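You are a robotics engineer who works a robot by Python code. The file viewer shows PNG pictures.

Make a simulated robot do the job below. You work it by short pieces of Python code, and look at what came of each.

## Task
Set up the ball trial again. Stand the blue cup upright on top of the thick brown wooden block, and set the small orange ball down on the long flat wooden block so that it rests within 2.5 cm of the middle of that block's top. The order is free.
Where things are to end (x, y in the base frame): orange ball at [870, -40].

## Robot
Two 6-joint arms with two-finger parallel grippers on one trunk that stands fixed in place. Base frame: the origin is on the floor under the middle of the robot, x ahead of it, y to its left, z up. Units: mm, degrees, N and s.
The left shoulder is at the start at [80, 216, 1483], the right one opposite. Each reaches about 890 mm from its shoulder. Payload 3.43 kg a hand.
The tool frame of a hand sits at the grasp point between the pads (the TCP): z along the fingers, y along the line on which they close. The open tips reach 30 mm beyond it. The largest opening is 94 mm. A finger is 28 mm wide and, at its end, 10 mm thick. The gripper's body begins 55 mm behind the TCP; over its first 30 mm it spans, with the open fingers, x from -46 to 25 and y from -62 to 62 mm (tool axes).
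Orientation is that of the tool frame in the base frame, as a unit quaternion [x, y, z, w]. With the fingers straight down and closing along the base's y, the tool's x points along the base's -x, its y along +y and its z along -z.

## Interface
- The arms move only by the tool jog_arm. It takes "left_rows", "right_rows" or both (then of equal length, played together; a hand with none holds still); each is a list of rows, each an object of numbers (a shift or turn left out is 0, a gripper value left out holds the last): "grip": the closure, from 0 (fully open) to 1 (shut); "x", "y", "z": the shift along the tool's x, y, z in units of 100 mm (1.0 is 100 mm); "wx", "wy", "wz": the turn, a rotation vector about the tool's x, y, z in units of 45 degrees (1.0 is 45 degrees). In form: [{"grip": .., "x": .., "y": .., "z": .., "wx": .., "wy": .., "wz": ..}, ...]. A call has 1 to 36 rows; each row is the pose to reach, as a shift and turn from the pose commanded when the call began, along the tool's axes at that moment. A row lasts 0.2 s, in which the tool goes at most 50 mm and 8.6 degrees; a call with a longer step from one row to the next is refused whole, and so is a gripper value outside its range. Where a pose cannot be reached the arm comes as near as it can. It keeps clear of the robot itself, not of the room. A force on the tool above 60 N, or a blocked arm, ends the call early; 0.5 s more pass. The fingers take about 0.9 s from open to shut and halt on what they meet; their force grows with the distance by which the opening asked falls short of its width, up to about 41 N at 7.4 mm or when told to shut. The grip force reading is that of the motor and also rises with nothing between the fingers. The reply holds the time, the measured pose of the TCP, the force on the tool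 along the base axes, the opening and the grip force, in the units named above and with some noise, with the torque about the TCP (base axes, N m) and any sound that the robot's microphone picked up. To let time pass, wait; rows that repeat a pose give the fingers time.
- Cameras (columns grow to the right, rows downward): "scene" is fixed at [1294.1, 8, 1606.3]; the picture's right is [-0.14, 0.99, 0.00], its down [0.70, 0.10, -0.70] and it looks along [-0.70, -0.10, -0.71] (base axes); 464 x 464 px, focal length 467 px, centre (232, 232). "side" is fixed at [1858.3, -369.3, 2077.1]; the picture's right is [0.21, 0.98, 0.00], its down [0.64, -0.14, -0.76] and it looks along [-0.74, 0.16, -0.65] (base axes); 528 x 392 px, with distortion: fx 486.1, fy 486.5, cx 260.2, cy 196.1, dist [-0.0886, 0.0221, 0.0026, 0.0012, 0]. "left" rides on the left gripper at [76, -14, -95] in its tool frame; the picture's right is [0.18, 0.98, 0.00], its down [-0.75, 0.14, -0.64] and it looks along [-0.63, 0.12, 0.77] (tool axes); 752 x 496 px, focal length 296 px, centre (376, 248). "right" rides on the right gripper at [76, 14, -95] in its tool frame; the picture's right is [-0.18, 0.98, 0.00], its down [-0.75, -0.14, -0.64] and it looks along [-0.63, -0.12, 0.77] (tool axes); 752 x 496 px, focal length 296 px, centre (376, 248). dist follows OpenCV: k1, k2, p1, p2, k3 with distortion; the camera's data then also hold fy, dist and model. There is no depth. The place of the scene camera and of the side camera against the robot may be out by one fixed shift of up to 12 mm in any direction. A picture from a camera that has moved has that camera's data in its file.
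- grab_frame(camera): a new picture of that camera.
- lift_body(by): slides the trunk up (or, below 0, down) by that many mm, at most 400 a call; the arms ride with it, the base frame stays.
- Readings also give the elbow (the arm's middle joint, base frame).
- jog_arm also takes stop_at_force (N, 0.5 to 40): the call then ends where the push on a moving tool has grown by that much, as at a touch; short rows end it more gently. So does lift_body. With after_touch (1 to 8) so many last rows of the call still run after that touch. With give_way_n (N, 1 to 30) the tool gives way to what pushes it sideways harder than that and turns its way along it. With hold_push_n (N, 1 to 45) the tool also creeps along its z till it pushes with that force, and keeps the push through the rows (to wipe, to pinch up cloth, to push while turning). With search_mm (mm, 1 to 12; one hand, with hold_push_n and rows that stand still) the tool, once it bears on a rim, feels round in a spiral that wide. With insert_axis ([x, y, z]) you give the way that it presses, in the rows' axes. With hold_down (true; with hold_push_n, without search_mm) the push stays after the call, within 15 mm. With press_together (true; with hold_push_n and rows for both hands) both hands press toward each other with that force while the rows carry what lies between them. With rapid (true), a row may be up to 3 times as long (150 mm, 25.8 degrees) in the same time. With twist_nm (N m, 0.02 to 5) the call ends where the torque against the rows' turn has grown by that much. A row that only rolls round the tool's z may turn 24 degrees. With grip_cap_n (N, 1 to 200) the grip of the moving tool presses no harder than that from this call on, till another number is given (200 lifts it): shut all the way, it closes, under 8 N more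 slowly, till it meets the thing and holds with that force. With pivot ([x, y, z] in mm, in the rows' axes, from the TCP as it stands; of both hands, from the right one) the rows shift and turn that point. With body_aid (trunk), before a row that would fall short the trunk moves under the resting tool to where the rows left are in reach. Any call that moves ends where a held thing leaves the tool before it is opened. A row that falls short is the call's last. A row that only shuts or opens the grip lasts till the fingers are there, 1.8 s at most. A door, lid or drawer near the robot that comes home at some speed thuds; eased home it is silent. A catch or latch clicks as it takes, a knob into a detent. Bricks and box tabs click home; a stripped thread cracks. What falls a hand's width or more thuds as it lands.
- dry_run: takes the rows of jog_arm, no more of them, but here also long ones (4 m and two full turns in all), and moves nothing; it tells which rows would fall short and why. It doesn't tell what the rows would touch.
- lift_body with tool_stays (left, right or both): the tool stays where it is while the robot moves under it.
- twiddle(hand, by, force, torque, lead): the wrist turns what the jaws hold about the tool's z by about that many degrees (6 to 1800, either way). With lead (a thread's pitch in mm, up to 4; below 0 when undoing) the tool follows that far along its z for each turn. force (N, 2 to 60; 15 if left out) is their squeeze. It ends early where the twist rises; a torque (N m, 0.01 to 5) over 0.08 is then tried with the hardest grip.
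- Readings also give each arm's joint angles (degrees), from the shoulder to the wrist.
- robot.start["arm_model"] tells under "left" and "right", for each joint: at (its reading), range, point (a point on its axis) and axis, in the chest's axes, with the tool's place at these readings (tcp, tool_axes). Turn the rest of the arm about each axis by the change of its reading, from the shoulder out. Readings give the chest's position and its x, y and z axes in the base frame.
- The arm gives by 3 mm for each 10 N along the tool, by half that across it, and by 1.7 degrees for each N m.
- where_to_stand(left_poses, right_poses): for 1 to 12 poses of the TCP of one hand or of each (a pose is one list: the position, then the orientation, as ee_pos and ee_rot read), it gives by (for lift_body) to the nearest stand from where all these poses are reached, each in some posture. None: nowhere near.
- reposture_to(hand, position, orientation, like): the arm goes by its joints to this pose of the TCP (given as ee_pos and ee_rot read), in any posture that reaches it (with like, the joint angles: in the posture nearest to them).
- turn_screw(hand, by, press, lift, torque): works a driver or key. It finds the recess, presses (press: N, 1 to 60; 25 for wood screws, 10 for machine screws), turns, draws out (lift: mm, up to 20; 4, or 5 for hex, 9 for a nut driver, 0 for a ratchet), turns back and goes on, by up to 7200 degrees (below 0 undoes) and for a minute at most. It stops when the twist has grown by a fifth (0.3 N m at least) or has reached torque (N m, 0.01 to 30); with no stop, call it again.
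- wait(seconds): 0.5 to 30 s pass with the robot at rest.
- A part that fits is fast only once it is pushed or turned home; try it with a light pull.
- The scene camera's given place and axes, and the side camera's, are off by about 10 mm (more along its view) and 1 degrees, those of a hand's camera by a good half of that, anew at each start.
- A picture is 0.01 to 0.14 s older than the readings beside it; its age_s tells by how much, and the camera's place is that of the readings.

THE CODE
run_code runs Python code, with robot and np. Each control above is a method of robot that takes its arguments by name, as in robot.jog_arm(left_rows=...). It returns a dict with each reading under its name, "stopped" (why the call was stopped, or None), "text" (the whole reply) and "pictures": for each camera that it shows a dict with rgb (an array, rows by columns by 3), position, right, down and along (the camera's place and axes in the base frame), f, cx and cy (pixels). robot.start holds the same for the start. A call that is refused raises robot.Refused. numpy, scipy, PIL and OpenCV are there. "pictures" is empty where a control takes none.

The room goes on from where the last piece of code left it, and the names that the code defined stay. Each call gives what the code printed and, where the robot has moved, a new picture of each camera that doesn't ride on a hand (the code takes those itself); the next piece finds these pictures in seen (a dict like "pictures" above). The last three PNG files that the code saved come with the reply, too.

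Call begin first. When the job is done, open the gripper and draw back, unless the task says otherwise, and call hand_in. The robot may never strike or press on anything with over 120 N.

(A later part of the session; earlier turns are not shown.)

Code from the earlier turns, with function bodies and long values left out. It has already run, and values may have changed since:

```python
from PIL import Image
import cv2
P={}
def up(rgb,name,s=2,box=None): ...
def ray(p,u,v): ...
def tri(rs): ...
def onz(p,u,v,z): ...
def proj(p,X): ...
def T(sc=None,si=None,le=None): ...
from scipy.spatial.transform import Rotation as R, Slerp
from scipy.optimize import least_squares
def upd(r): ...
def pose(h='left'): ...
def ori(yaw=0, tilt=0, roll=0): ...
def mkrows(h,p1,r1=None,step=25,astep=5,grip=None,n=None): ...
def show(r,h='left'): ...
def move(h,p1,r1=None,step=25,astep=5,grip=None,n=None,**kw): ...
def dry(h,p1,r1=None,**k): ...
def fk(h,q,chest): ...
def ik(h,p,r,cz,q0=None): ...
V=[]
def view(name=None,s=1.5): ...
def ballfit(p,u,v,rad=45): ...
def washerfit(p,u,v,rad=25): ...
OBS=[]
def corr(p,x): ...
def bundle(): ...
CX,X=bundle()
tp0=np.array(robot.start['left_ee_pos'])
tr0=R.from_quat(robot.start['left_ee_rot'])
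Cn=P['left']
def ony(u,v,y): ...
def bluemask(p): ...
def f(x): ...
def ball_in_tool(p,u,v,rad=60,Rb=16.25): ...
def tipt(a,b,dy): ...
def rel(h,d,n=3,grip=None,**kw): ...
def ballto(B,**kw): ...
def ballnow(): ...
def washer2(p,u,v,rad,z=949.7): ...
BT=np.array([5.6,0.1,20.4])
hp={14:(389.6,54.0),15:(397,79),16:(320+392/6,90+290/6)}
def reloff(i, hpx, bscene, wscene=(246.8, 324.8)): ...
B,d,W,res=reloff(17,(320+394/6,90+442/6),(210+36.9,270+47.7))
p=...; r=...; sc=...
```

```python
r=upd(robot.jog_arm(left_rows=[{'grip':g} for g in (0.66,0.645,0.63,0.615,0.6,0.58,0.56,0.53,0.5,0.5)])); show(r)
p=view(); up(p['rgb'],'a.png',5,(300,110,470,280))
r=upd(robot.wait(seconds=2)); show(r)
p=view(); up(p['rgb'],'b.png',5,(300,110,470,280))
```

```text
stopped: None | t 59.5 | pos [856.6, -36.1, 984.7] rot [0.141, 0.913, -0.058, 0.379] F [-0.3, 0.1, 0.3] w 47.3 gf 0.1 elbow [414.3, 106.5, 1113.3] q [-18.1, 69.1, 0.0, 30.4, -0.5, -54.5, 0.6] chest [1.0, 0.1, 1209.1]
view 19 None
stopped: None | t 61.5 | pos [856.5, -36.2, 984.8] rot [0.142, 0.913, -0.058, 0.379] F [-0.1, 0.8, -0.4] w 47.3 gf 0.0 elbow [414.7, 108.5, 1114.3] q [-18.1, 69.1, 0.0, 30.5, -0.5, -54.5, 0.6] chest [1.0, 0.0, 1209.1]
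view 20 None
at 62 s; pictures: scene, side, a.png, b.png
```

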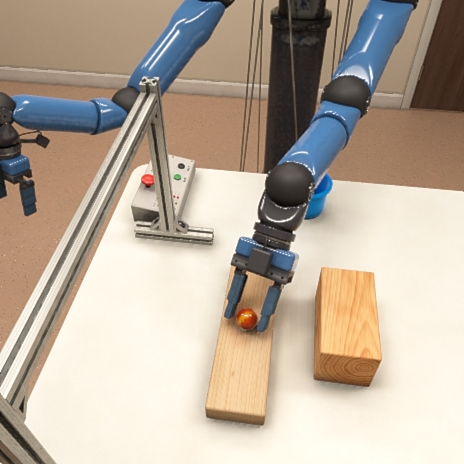

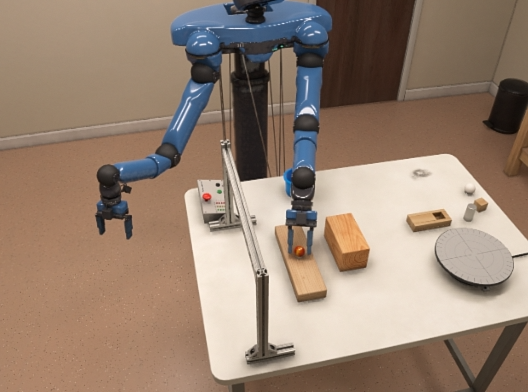

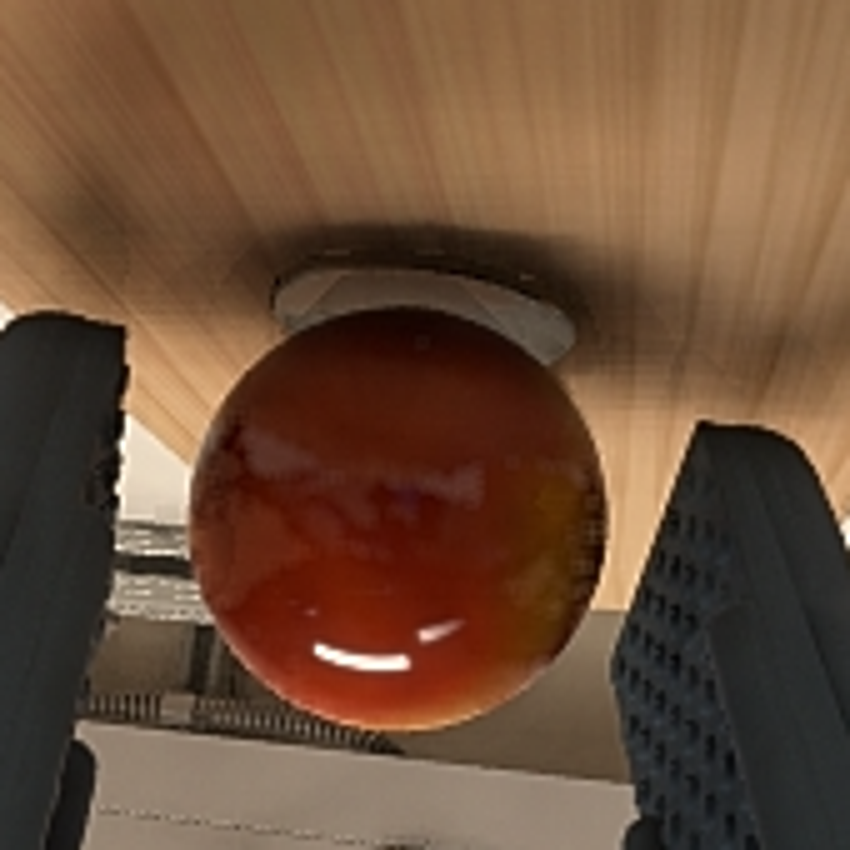

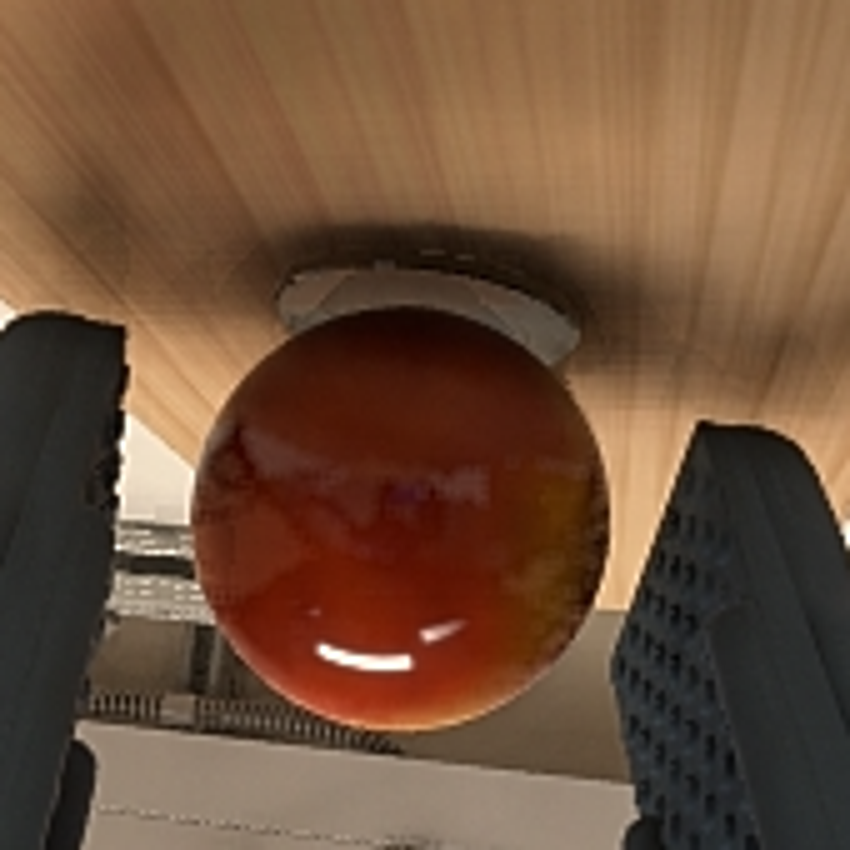

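```python
r=upd(robot.jog_arm(left_rows=[{'grip':0.42},{'grip':0.36}]))
p0,r0=pose(); move('left',p0+r0.apply([0,0,-40])+[0,0,12],r0,step=8)
move('left',[800,0,1110],ori(-16,35),step=20)
r=upd(robot.lift_body(by=270,tool_stays='left')); show(r)
print(ik('left',[590,90,1075],ori(-14,0),1483),ik('left',[580,85,1060],ori(-14,0),1505))
```

```text
stopped: None | t 64.5 | pos [828.5, -28.7, 1025.0] rot [0.142, 0.913, -0.058, 0.379] F [-0.1, 0.1, -0.3] w 60.5 gf 0.1 elbow [398.6, 111.9, 1074.3] q [-18.1, 62.1, 0.0, 52.5, -0.5, -69.6, 0.5] chest [0.9, 0.1, 1209.1]
stopped: None | t 66.3 | pos [801.0, 2.5, 1111.1] rot [0.135, 0.944, -0.04, 0.298] F [-0.8, 0.4, 0.1] w 60.5 gf 0.1 elbow [418.7, 116.8, 1125.2] q [-16.7, 70.6, 0.0, 55.1, -0.4, -90.7, 0.3] chest [0.9, 0.2, 1209.1]
stopped: None | t 70.8 | pos [800.9, 1.9, 1111.2] rot [0.135, 0.944, -0.04, 0.298] F [0.0, -0.1, -0.7] w 60.5 gf 0.3 elbow [381.7, 125.8, 1293.5] q [-16.7, 53.8, 0.0, 40.1, -0.5, -58.8, 0.6] chest [0.3, -0.5, 1477.6]
(array([ -13.8,   30.8,    0. ,   81.9,    0. , -112.8,   -0.2]), 0.0, array([ 292.,  163., 1191.]), array([ 590.,   90., 1280.])) (array([ -14.6,   28. ,    0. ,   79.9,    0. , -107.9,    0.6]), 0.0, array([ 277.,  164., 1203.]), array([ 580.,   85., 1265.]))
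at 71 s; pictures: scene, side
```

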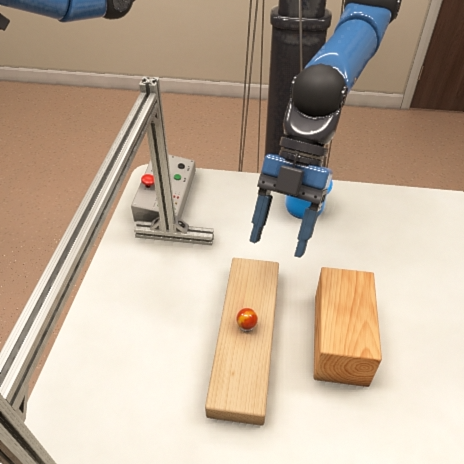

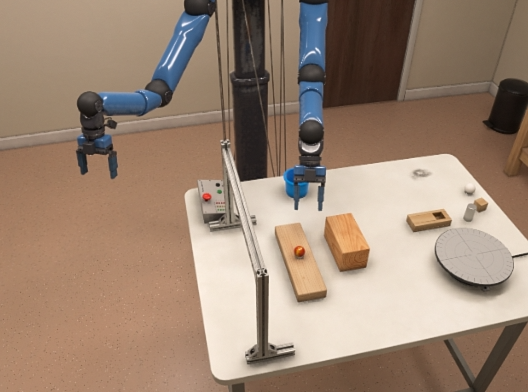

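```python
TH=28
def pinch(c,yaw,z,rr=46.5):
    return np.array([c[0]+rr*np.cos(np.radians(yaw+90)),c[1]+rr*np.sin(np.radians(yaw+90)),z])
for yaw in (-20,0,15):
    for cz in (1478,1420):
        print('pick',yaw,cz,ik('left',pinch((520,50),yaw,995)-ori(yaw,TH).apply([0,0,5]),ori(yaw,TH),cz), ik('left',pinch((520,50),yaw,1060)-ori(yaw,TH).apply([0,0,35]),ori(yaw,TH),cz)[:2])
for yaw in (10,20,30):
    for cz in (1300,1260):
        print('place',yaw,cz,ik('left',pinch((848,121),yaw,1080)-ori(yaw,TH).apply([0,0,5]),ori(yaw,TH),cz))
print(ik('left',[510,90,1075],ori(-15,14),1478))
move('left',[600,90,1100],ori(-15,14),step=25); view('a.png')
move('left',[510,90,1075],ori(-15,14),step=20); view('b.png')
```

```text
pick -20 1478 (array([-13.6,   3.6,   0. , 104.2,   3.1, -79.9,  -6.2]), 0.0, array([ 138.,  201., 1119.]), array([ 443.,  127., 1180.])) (array([-13.3,   6.3,   0. , 118.2,   3.2, -96.7,  -5.5]), 0.0)
pick -20 1420 (array([-13.6,   6.1,   0. , 111.9,   3. , -90.2,  -5.7]), 0.0, array([ 154.,  197., 1064.]), array([ 443.,  127., 1180.])) (array([ -13.3,   11.6,    0. ,  123.6,    3.3, -107.3,   -4.9]), 0.0)
pick 0 1478 (array([-19.2,   1.7,   0. , 106.4,  -9. , -81.5,  18.4]), 0.0, array([ 125.,  199., 1117.]), array([ 421.,   96., 1180.])) (array([-19.9,   4.7,   0. , 120.3,  -9.3, -98.3,  16.4]), 0.0)
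pick 0 1420 (array([-19.2,   4.3,   0. , 114.1,  -8.9, -91.8,  16.8]), 0.0, array([ 141.,  194., 1062.]), array([ 421.,   96., 1180.])) (array([ -19.9,   10.1,    0. ,  125.7,   -9.7, -109. ,   14.6]), 0.0)
pick 15 1478 (array([-23.7,   2. ,   0. , 106.1, -17.1, -85.7,  36.6]), 0.0, array([ 126.,  195., 1117.]), array([ 413.,   69., 1180.])) (array([ -25.1,    5.3,    0. ,  119.6,  -18. , -102.1,   32.7]), 0.0)
pick 15 1420 (array([-23.7,   4.6,   0. , 113.8, -17.1, -95.6,  33.5]), 0.0, array([ 141.,  189., 1062.]), array([ 413.,   69., 1180.])) (array([ -25.1,   10.6,    0. ,  124.9,  -19.1, -112.3,   29.2]), 0.0)
place 10 1300 (array([ -5.6,  69. ,   0. ,  38.4,  -7.4, -80.5,  15.1]), 0.0, array([ 430.,  181., 1205.]), array([ 743.,  150., 1265.]))
place 10 1260 (array([ -5.6,  72.2,   0. ,  39.1,  -7.3, -84.2,  14.6]), 0.0, array([ 435.,  180., 1185.]), array([ 743.,  150., 1265.]))
place 20 1300 (array([ -7.3,  68.6,   0. ,  39.4, -12.5, -82.9,  26.1]), 0.0, array([ 428.,  171., 1203.]), array([ 739.,  131., 1265.]))
place 20 1260 (array([ -7.3,  71.8,   0. ,  40. , -12.4, -86.6,  25.2]), 0.0, array([ 433.,  170., 1182.]), array([ 739.,  131., 1265.]))
place 30 1300 (array([ -8.9,  69.5,   0. ,  37.4, -17.2, -84.7,  37.1]), 0.0, array([ 429.,  161., 1208.]), array([ 739.,  112., 1265.]))
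place 30 1260 (array([ -8.9,  72.6,   0. ,  38.1, -17.1, -88.3,  36. ]), 0.0, array([ 433.,  160., 1187.]), array([ 739.,  112., 1265.]))
(array([ -16.4,   12. ,    0. ,  111.1,   -0.4, -109.1,    1.2]), 0.0, array([ 188.,  184., 1131.]), array([ 462.,  103., 1274.]))
stopped: None | t 73.7 | pos [598.7, 88.8, 1100.9] rot [0.128, 0.984, -0.019, 0.12] F [0.4, 0.3, 0.5] w 60.5 gf 0.0 elbow [268.2, 169.5, 1168.2] q [-13.5, 26.0, 0.0, 94.5, 0.6, -106.6, -1.1] chest [0.1, -0.3, 1477.6]
view 21 None
stopped: None | t 75.6 | pos [510.5, 89.8, 1071.9] rot [0.128, 0.984, -0.013, 0.12] F [-0.1, -0.5, -0.1] w 60.5 gf 0.0 elbow [186.6, 183.9, 1130.1] q [-16.6, 12.1, 0.0, 110.7, -0.7, -108.8, 1.5] chest [0.1, -0.5, 1477.6]
view 22 None
at 76 s; pictures: scene, side, a.png, b.png
```

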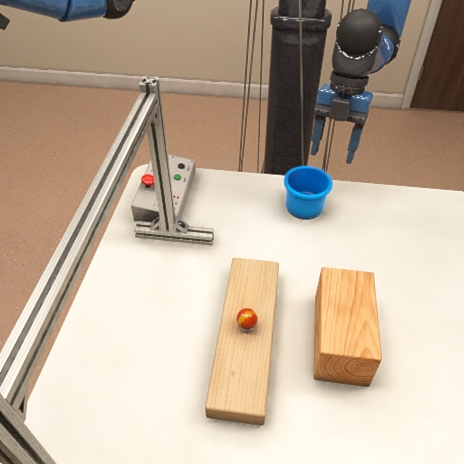

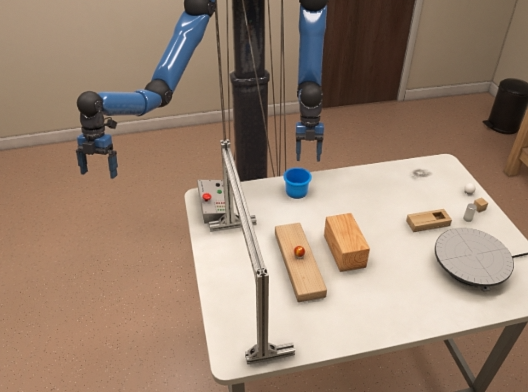

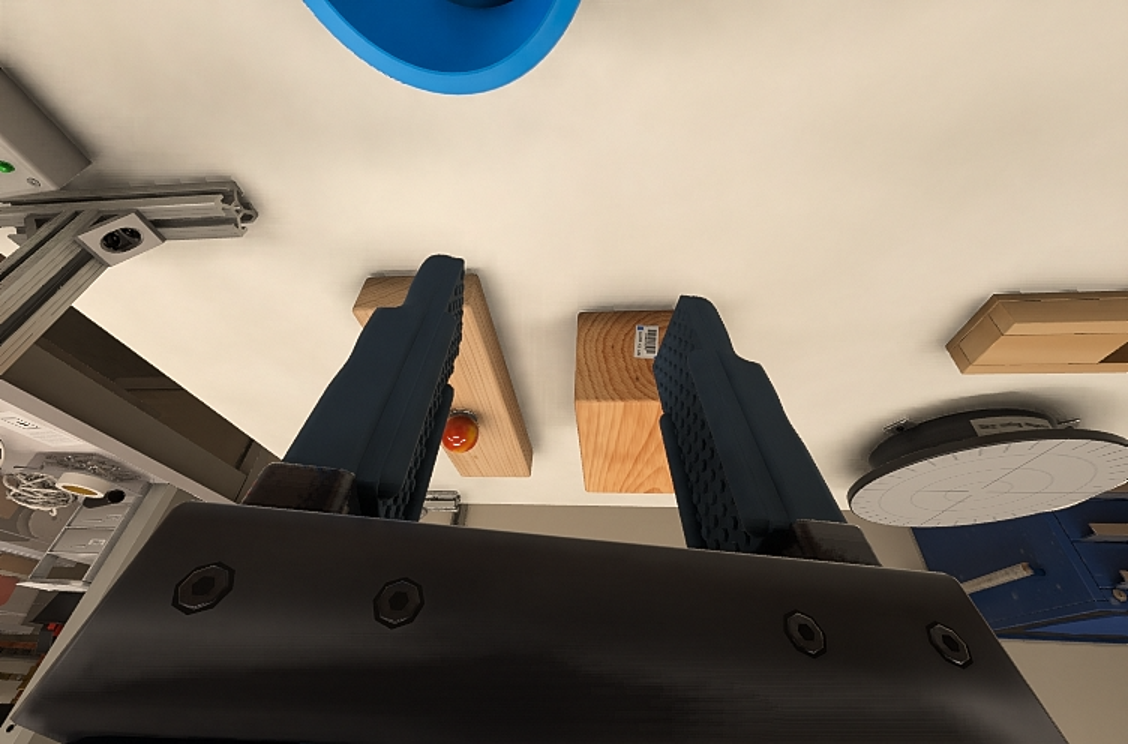

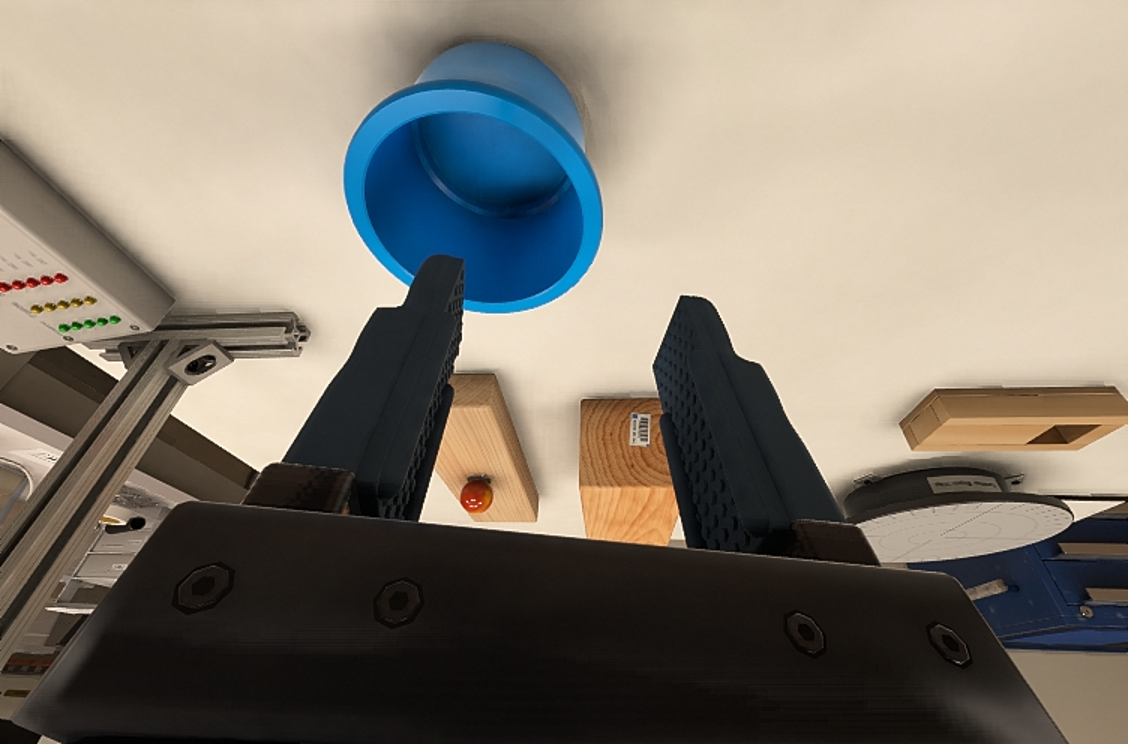

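```python
def fitcirc(obs,x0,fixz=None):
    rays=[ray(corr(V[i],CX),u/1.5,v/1.5) for i,u,v in obs]
    O=np.array([r[0] for r in rays]);D=np.array([r[1] for r in rays])
    def f(x):
        z=x[2] if fixz is None else fixz
        Q=O+D*((z-O[:,2])/D[:,2])[:,None]; return np.hypot(Q[:,0]-x[0],Q[:,1]-x[1])-x[3]
    s=least_squares(f,x0,loss='soft_l1',f_scale=.5); return s.x.round(1),np.std(s.fun).round(2)
outer=[(21,305,2),(21,350,45),(21,400,79),(21,460,95),(21,520,80),(21,560,40),(21,579,2),(22,344,180),(22,360,235),(22,400,280),(22,500,313),(22,560,296),(22,595,255),(22,603,215),(22,590,165),(22,550,115),(22,500,87),(22,450,80),(22,400,92),(22,360,128)]
print('outer',fitcirc(outer,[520,50,987,50]))
inner=[(22,364,185),(22,380,235),(22,410,272),(22,500,303),(22,550,287),(22,583,225),(22,565,170),(22,520,128),(22,455,111),(22,400,124),(22,373,152)]
print('inner',fitcirc(inner,[520,50,987,43],988.5))
print('base',fitcirc([(22,420,76),(22,440,54),(22,480,41),(22,520,48),(22,555,72),(22,578,110)],[520,50,914,43],914))
for k,d in {'thickTFL':{14:(1030,270)},'thickTFR':{14:(822,260),15:(915,354),21:(585,491),22:(585,539)},'thickTNR':{21:(575,400),22:(580,485)}}.items():
    for i,(u,v) in d.items(): OBS.append((k,i,np.array([u,v])/1.5,.4))
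_,X2=bundle()
```

```text
outer (array([525.4,  47.8, 985.7,  51.4]), np.float64(0.66))
inner (array([524.2,  48.6, 986.2,  42.8]), np.float64(0.44))
base (array([528.4,  46.5, 913.7,  43.7]), np.float64(0.09))
cam [ 0.51 -2.66 11.1   0.09 -0.43  0.18] [0.54 0.52 0.32 0.09 0.1  0.06] rms 0.87
ball [675.9  89.7 931.1] [0.3 0.3 0.4] raw [673.4  91.5 932.4]
flatBNL [723.7   3.5 913.1] [0.8 0.6 1.3] raw [724.    2.7 912.3]
flatTNR [724.4 -82.8 946.8] [0.7 0.8 1.2] raw [726.2 -88.  945.5]
knot [958.4 -50.8 950.1] [7.  1.4 4.6] raw [983.7 -54.6 941. ]
thickBNL [766.9 163.7 913.9] [1.2 0.6 1.5] raw [767.2 168.4 914.4]
thickBNR [767.9  77.  913.2] [1.1 0.5 1.4] raw [768.9  79.  913.7]
thickTFL [933.9 164.3 997.4] [1.7 0.9 1.1] raw [ 927.5  169.  1004.9]
thickTFR [929.4  75.9 999. ] [1.6 0.7 0.8] raw [ 924.1   80.8 1004.2]
thickTNL [767.8 164.2 997.7] [1.1 0.6 1. ] raw [ 767.7  167.9 1001.4]
thickTNR [766.9  76.8 998.9] [0.9 0.5 0.8] raw [ 767.2   78.7 1002.9]
washer [870.1 -40.1 950.1] [0.8 0.4 0.8] raw [874.3 -40.6 951.3]
at 76 s; pictures: none, as the robot has not moved
```

```python
TH=25; YW=-15; OC=ori(YW,TH); CUP=np.array([526,47.5])
hd=np.array([np.cos(np.radians(YW)),np.sin(np.radians(YW)),0])
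G=pinch(CUP,YW,995.3,44.8)-6.7*hd; print(G)
move('left',G+[0,0,42],OC,step=12,astep=3,grip=0.55)
r=upd(robot.wait(seconds=0.5)); show(r)
p=view('a.png')
C=corr(p,CX); im=p['rgb'].copy()
im=cv2.resize(im,None,fx=1.5,fy=1.5,interpolation=cv2.INTER_CUBIC)
for a in np.radians(np.arange(0,360,10)):
    q=proj(C,[CUP[0]+50.5*np.cos(a),CUP[1]+50.5*np.sin(a),986])*1.5; cv2.circle(im,(int(q[0]),int(q[1])),2,(255,0,0),-1)
Image.fromarray(im).save('a.png')
```

```text
[531.12339018  92.50756462 995.3       ]
stopped: None | t 77.1 | pos [530.6, 92.0, 1037.4] rot [0.129, 0.968, -0.031, 0.213] F [0.6, -0.3, -0.3] w 42.6 gf 0.6 elbow [154.0, 195.6, 1126.3] q [-15.2, 6.4, 0.0, 108.8, 0.2, -90.3, 0.1] chest [0.3, -0.5, 1477.6]
stopped: None | t 77.6 | pos [530.6, 91.9, 1038.7] rot [0.129, 0.968, -0.031, 0.213] F [-0.4, 0.4, 0.4] w 42.6 gf 0.1 elbow [152.5, 194.1, 1121.9] q [-15.3, 6.5, 0.0, 108.8, 0.1, -90.4, 0.1] chest [0.2, -0.5, 1477.6]
view 23 None
at 78 s; pictures: scene, side, a.png
```

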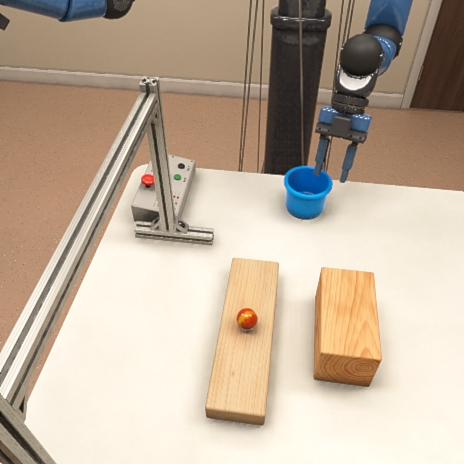

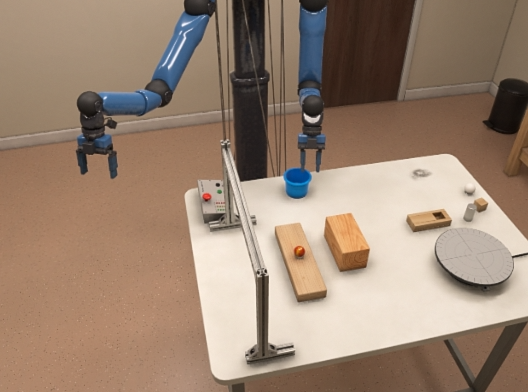

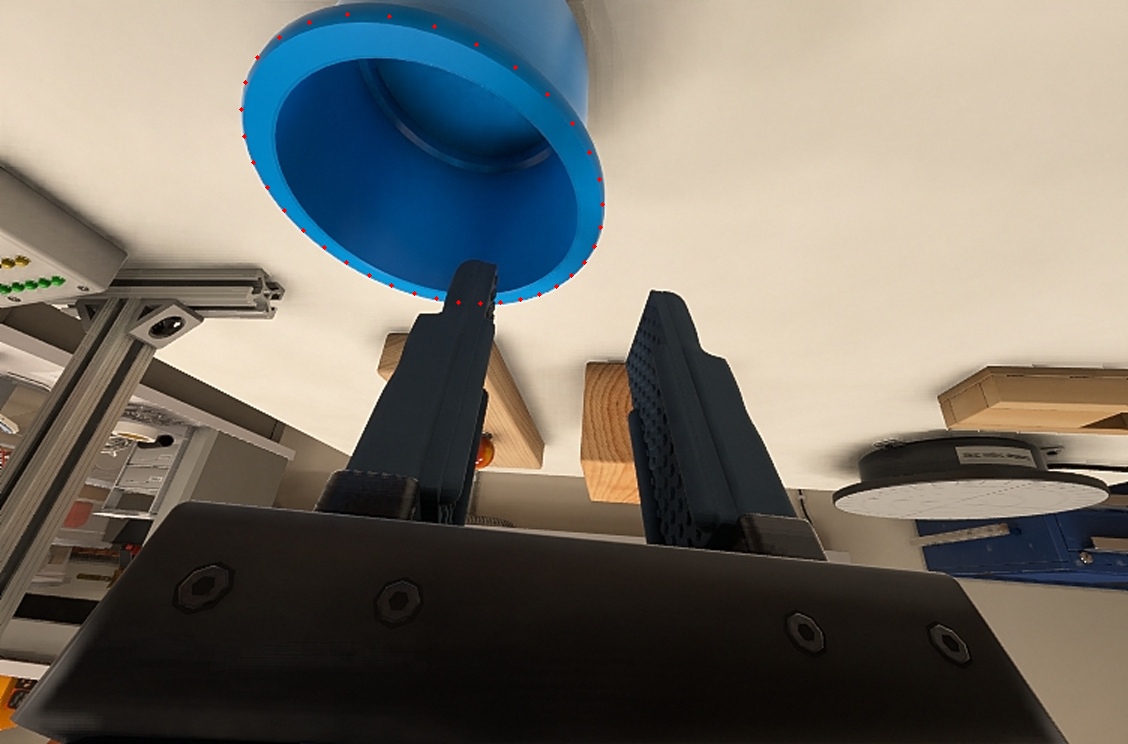

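```python
move('left',G-[0,0,1],OC,step=7,stop_at_force=4)
r=upd(robot.wait(seconds=0.5)); show(r); print(r['left_mean force'])
p=view('a.png')
sc0=robot.grab_frame(camera='scene')['pictures']['scene']; up(sc0['rgb'],'b.png',7,(265,120,385,240))
```

```text
stopped: None | t 79.9 | pos [532.2, 93.0, 994.0] rot [0.129, 0.967, -0.028, 0.217] F [0.2, -0.1, -0.3] w 42.6 gf 0.1 elbow [144.0, 196.0, 1119.7] q [-15.1, 4.7, 0.0, 102.7, 0.0, -82.1, -0.1] chest [0.3, -0.5, 1477.6]
stopped: None | t 80.4 | pos [532.1, 93.0, 994.2] rot [0.129, 0.967, -0.028, 0.217] F [-0.2, -0.5, 0.1] w 42.6 gf 0.1 elbow [144.0, 196.0, 1119.7] q [-15.1, 4.7, 0.0, 102.8, 0.0, -82.1, -0.1] chest [0.2, -0.5, 1477.6]
[0.26, -0.07, 0.07]
view 24 None
at 80 s; pictures: scene, side, a.png, b.png
```

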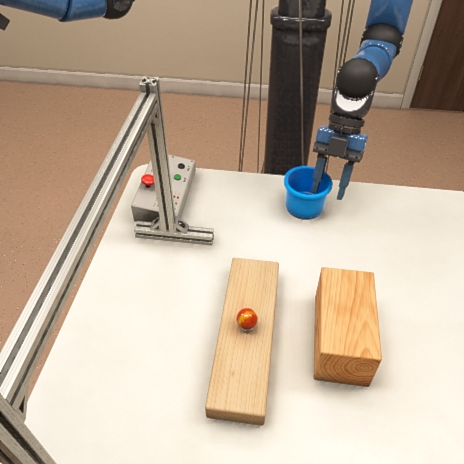

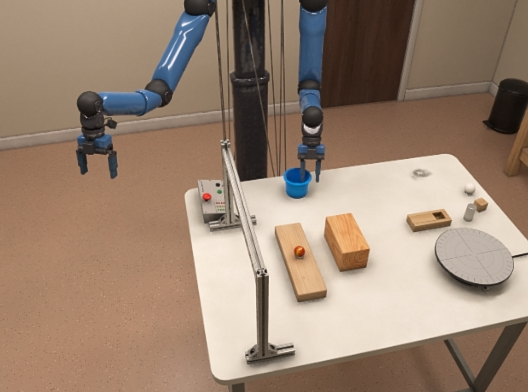

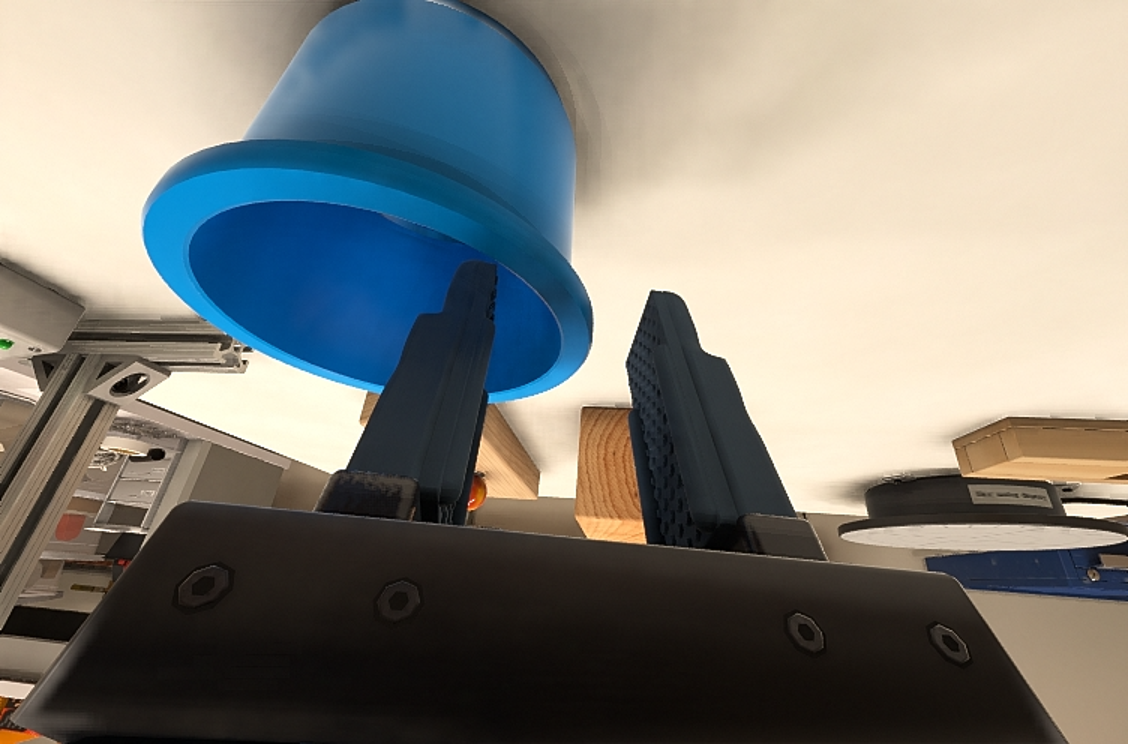

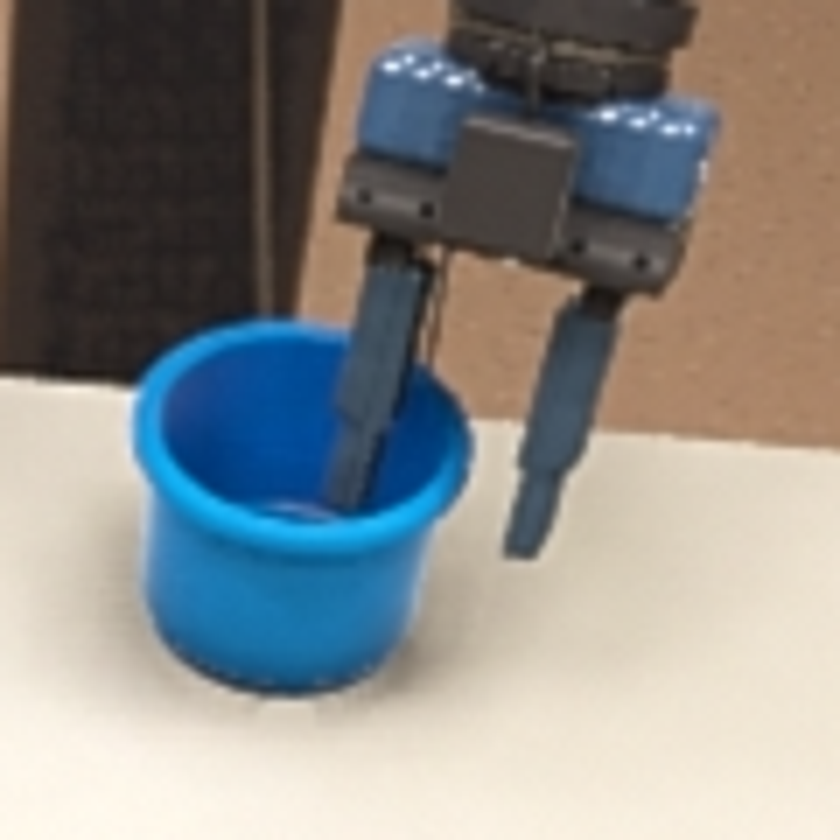

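```python
r=upd(robot.jog_arm(left_rows=[{'grip':g} for g in (0.65,0.73,0.79,0.83,0.86,1,1,1)],grip_cap_n=22)); show(r)
r=upd(robot.wait(seconds=0.5)); print(r['left_mean force'],r['left_torque'],r['left_gripper_width'])
p=view('a.png'); GC=pose()
sc1=robot.grab_frame(camera='scene')['pictures']['scene']; up(sc1['rgb'],'b.png',7,(265,120,385,240))
```

```text
stopped: None | t 82.8 | pos [531.7, 92.9, 994.0] rot [0.129, 0.967, -0.029, 0.217] F [0.2, 0.5, 0.3] w 12.8 gf 19.0 elbow [144.0, 196.0, 1119.7] q [-15.1, 4.7, 0.0, 102.7, 0.0, -82.2, -0.1] chest [0.2, -0.5, 1477.6]
[0.43, 0.4, 0.83] [-0.05, 0.0, 0.01] 12.8
view 25 None
at 83 s; pictures: scene, side, a.png, b.png
```

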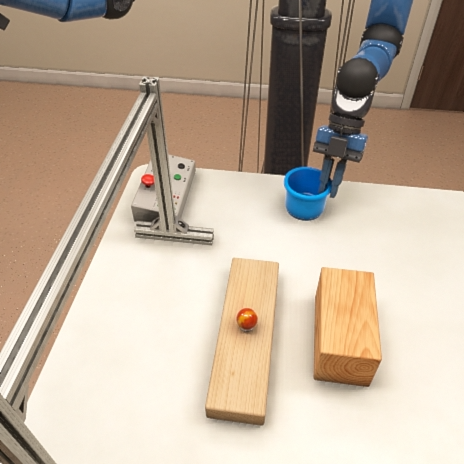

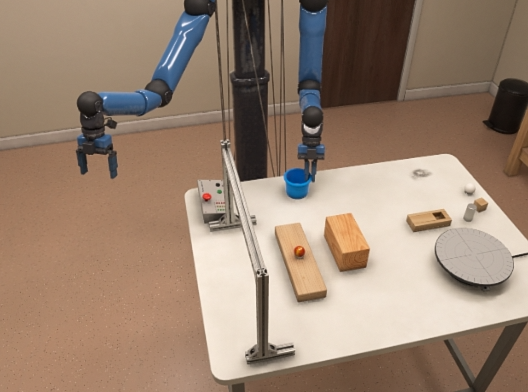

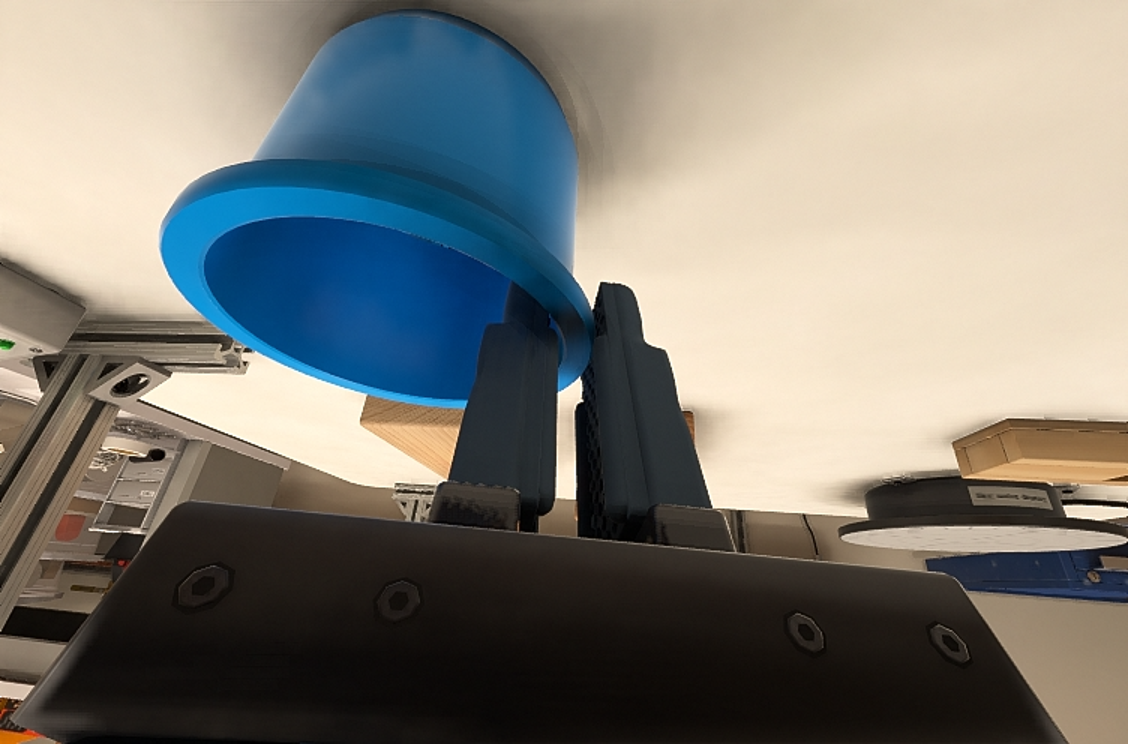

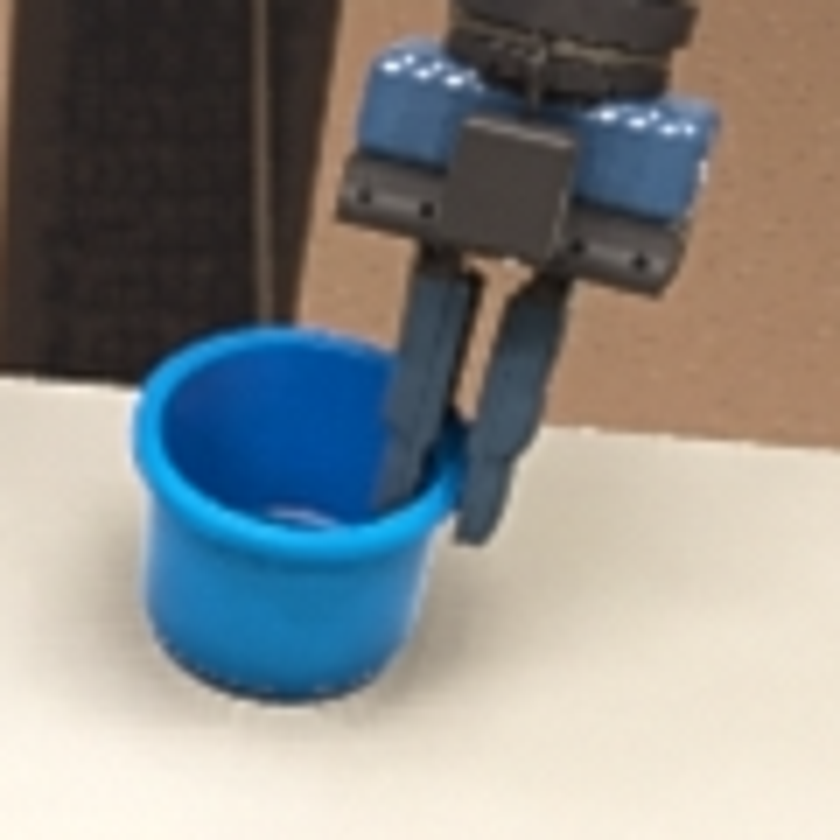

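```python
rel('left',[0,0,25],n=7)
r=upd(robot.wait(seconds=1.5)); print(r['left_mean force'],r['left_torque'],r['left_gripper_width'])
p=view('a.png')
sc1=robot.grab_frame(camera='scene')['pictures']['scene']; up(sc1['rgb'],'b.png',7,(265,120,385,240))
```

```text
stopped: None | t 84.9 | pos [531.4, 92.9, 1018.3] rot [0.13, 0.967, -0.028, 0.216] F [0.6, -0.5, 0.1] w 12.8 gf 19.0 elbow [151.5, 196.8, 1120.8] q [-15.1, 5.6, 0.0, 106.3, 0.0, -86.7, -0.1] chest [0.2, -0.5, 1477.6]
[-0.02, 0.2, -0.37] [0.03, 0.0, 0.01] 12.8
view 26 None
at 86 s; pictures: scene, side, a.png, b.png
```

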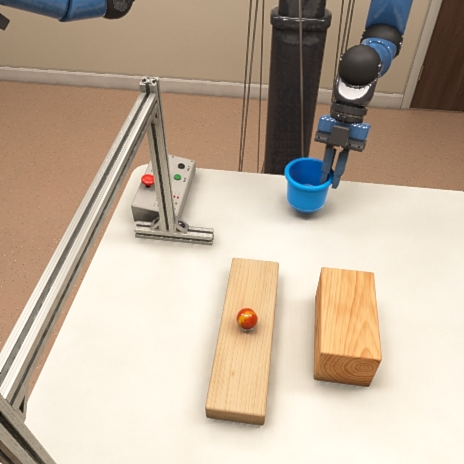

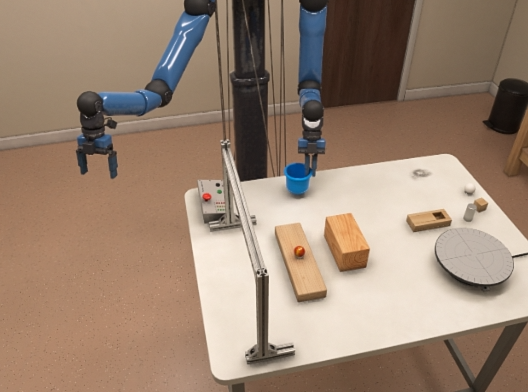

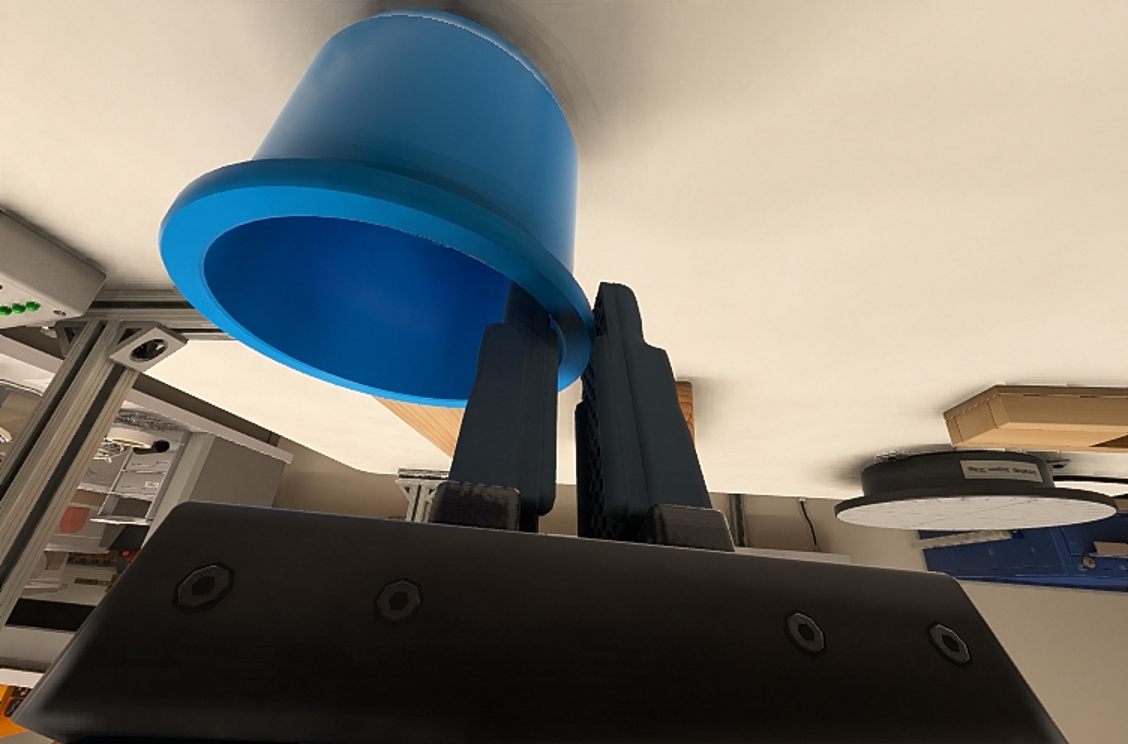

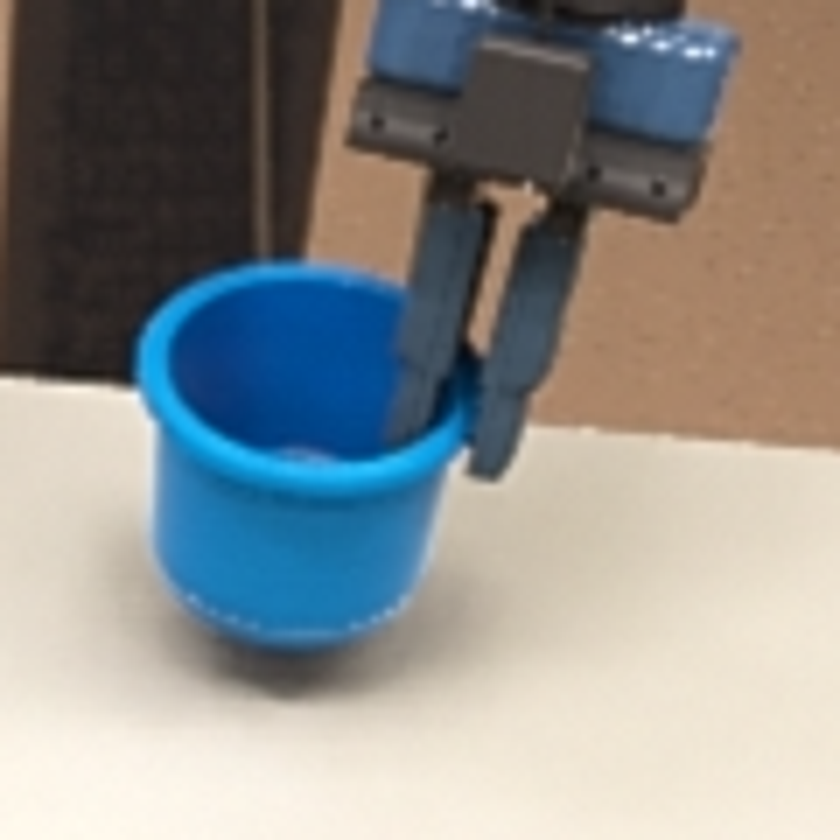

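```python
def cupedge(p):
    hsv=cv2.cvtColor(p['rgb'],cv2.COLOR_RGB2HSV)
    m=((hsv[...,0]>92)&(hsv[...,0]<118)&(hsv[...,1]>95)&(hsv[...,2]>60)).astype(np.uint8); m[285:]=0; m[:,420:]=0
    m=cv2.morphologyEx(m,cv2.MORPH_OPEN,np.ones((3,3),np.uint8))
    c=max(cv2.findContours(m,cv2.RETR_EXTERNAL,cv2.CHAIN_APPROX_NONE)[0],key=cv2.contourArea)[:,0,:]
    bright=cv2.dilate(((hsv[...,1]<90)&(p['rgb'][...,0]>p['rgb'][...,2])&(hsv[...,2]>70)).astype(np.uint8),np.ones((5,5),np.uint8))
    c=c[(c[:,1]>3)&(bright[c[:,1],c[:,0]]>0)]
    return c[::3]+.5
ang=np.radians(np.arange(0,360,4)); U=np.c_[np.cos(ang),np.sin(ang),0*ang]
def projN(C,Xs):
    q=Xs-C['position']; z=q@C['along']; return np.c_[C['cx']+C['f']*(q@C['right'])/z,C['cy']+C['f']*(q@C['down'])/z]
from scipy.spatial import ConvexHull
def sil(C,pts,c,Rc,sh):
    rb,rt,rl,h,t=sh; out=[]
    for circ in ([(rb-2,0),(rb,2),(rt,h-t)],[(rl,h-t+1),(rl,h-1.5),(rl-1.5,h)]):
        Q=projN(C,np.vstack([c+Rc.apply(U*r+[0,0,z]) for r,z in circ])); E=ConvexHull(Q).equations
        out.append((pts@E[:,:2].T+E[:,2]).max(1))
    return np.minimum(*out)
ED={i:cupedge(V[i]) for i in (21,22,23,24,26)}; CC={i:corr(V[i],CX) for i in ED}
s=least_squares(lambda x:np.r_[np.concatenate([sil(CC[i],ED[i],x[:3],R.identity(),x[3:]) for i in (21,22,23,24)]),(x[2]-913.5)*5],[526,47.5,913.5,43.7,45,51,74,6],loss='soft_l1',f_scale=1)
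print(s.x.round(1),np.std(s.fun).round(2)); SH=s.x[3:]; c0=s.x[:3]
def cuppose(i,c):
    ED[i]=cupedge(V[i]); C=corr(V[i],CX)
    s=least_squares(lambda x:sil(C,ED[i],x[:3],R.from_rotvec([x[3],x[4],0],degrees=True),SH),np.r_[c,0,0],loss='soft_l1',f_scale=1)
    print(i,s.x.round(1),np.std(s.fun).round(2),len(ED[i])); return s.x
a=cuppose(24,c0); a=cuppose(25,c0); b=cuppose(26,c0+[3,0,24])
```

```text
[526.6  46.8 913.5  41.4  37.2  50.6  73.1   7.6] 1.08
24 [ 5.258e+02  4.630e+01  9.132e+02 -0.000e+00  5.000e-01] 0.55 136
25 [5.284e+02 4.780e+01 9.136e+02 1.000e-01 5.000e-01] 0.41 116
26 [5.292e+02 4.800e+01 9.391e+02 2.000e-01 3.000e-01] 0.68 121
at 86 s; pictures: none, as the robot has not moved
```

```python
p,r=pose(); CB=r.inv().apply(np.array([529.5,48.4,938.5])-p); print(CB)
def cupto(c,yaw,**kw):
    o=ori(yaw,TH); return move('left',np.array(c,float)-o.apply(CB),o,**kw)
def cupnow():
    p,r=pose(); return (p+r.apply(CB)).round(1)
for yaw in (15,22,30):
  for cz in (1310,1280):
    o=ori(yaw,TH); print(yaw,cz,ik('left',np.array([847,120.4,999])-o.apply(CB),o,cz)[:3],ik('left',np.array([847,120.4,1035])-o.apply(CB),o,cz)[:2])
o=ori(20,TH)
for cz in (1478,1290): print(ik('left',np.array([760,118,1040])-o.apply(CB),o,cz))
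cupto([560,60,1040],-10,step=15); print(cupnow())
cupto([760,118,1040],20,step=15,astep=3); print(cupnow())
r=upd(robot.lift_body(by=-190,tool_stays='left')); show(r); show(r,'right'); print(cupnow())
p=view('a.png')
```

```text
[ 24.98339432 -43.61268694  76.22403522]
15 1310 (array([ -6.7,  68.8,   0. ,  37. ,  -9.1, -82.4,  21. ]), 0.0, array([ 429.,  174., 1214.])) (array([ -6.7,  71.3,   0. ,  38.1,  -9. , -86.1,  20.4]), 0.0)
15 1280 (array([ -6.7,  70.9,   0. ,  38. ,  -9. , -85.5,  20.5]), 0.0, array([ 432.,  174., 1196.])) (array([ -6.7,  74. ,   0. ,  37.9,  -9. , -88.6,  20. ]), 0.0)
22 1310 (array([ -7.8,  68.9,   0. ,  36.7, -12.2, -83.8,  28.8]), 0.0, array([ 429.,  168., 1214.])) (array([ -7.8,  71.4,   0. ,  37.9, -12.1, -87.4,  28. ]), 0.0)
22 1280 (array([ -7.8,  71. ,   0. ,  37.8, -12.1, -86.8,  28.1]), 0.0, array([ 432.,  167., 1197.])) (array([ -7.8,  74.1,   0. ,  37.7, -12.1, -89.8,  27.5]), 0.0)
30 1310 (array([ -9. ,  69.9,   0. ,  34.6, -15.5, -84.8,  37.7]), 0.0, array([ 429.,  160., 1221.])) (array([ -9. ,  72.4,   0. ,  35.9, -15.4, -88.4,  36.7]), 0.0)
30 1280 (array([ -9. ,  71.9,   0. ,  35.8, -15.4, -87.9,  36.9]), 0.0, array([ 432.,  159., 1203.])) (array([ -9. ,  75.1,   0. ,  35.7, -15.4, -90.8,  36.1]), 0.0)
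(array([ -8.8,  41.9,   0. ,  67.7, -11.8, -87.5,  27. ]), 0.0, array([ 347.,  174., 1233.]), array([ 655.,  126., 1305.]))
(array([  -8.8,   56.1,    0. ,   76.2,  -12.5, -109.7,   22.2]), 0.0, array([ 398.,  166., 1119.]), array([ 655.,  126., 1305.]))
stopped: None | t 88.9 | pos [559.1, 106.0, 1120.5] rot [0.082, 0.972, -0.017, 0.218] F [1.0, 0.1, -0.3] w 12.8 gf 19.5 elbow [208.1, 185.9, 1140.3] q [-13.9, 15.4, 0.0, 113.2, -2.0, -103.4, 3.2] chest [0.5, -0.5, 1477.6]
[ 561.7   61.6 1040.8]
stopped: None | t 92.5 | pos [736.1, 154.7, 1121.7] rot [-0.168, 0.962, 0.035, 0.211] F [-0.3, -0.2, -0.8] w 12.8 gf 19.3 elbow [348.8, 170.6, 1234.5] q [-8.8, 41.9, 0.0, 68.0, -11.4, -87.9, 26.8] chest [0.6, -0.5, 1477.6]
[ 759.6  116.5 1042.2]
stopped: None | t 95.8 | pos [734.5, 154.3, 1121.8] rot [-0.168, 0.962, 0.035, 0.211] F [0.5, -0.7, 0.2] w 12.7 gf 18.9 elbow [398.3, 163.1, 1122.6] q [-8.9, 56.3, 0.0, 76.2, -12.2, -110.1, 22.2] chest [0.8, 0.3, 1290.8]
stopped: None | t 95.8 | pos [560.1, -619.8, 975.9] rot [0.214, 0.971, -0.019, 0.101] F [-0.1, 0.1, -0.7] w 94.4 gf 0.0 elbow [292.7, -404.7, 1067.0] q [41.3, 46.2, 0.0, 70.9, 3.7, -105.6, -14.9] chest [0.8, 0.3, 1290.8]
[ 758.   116.1 1042.3]
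view 27 None
at 96 s; pictures: scene, side, a.png
```

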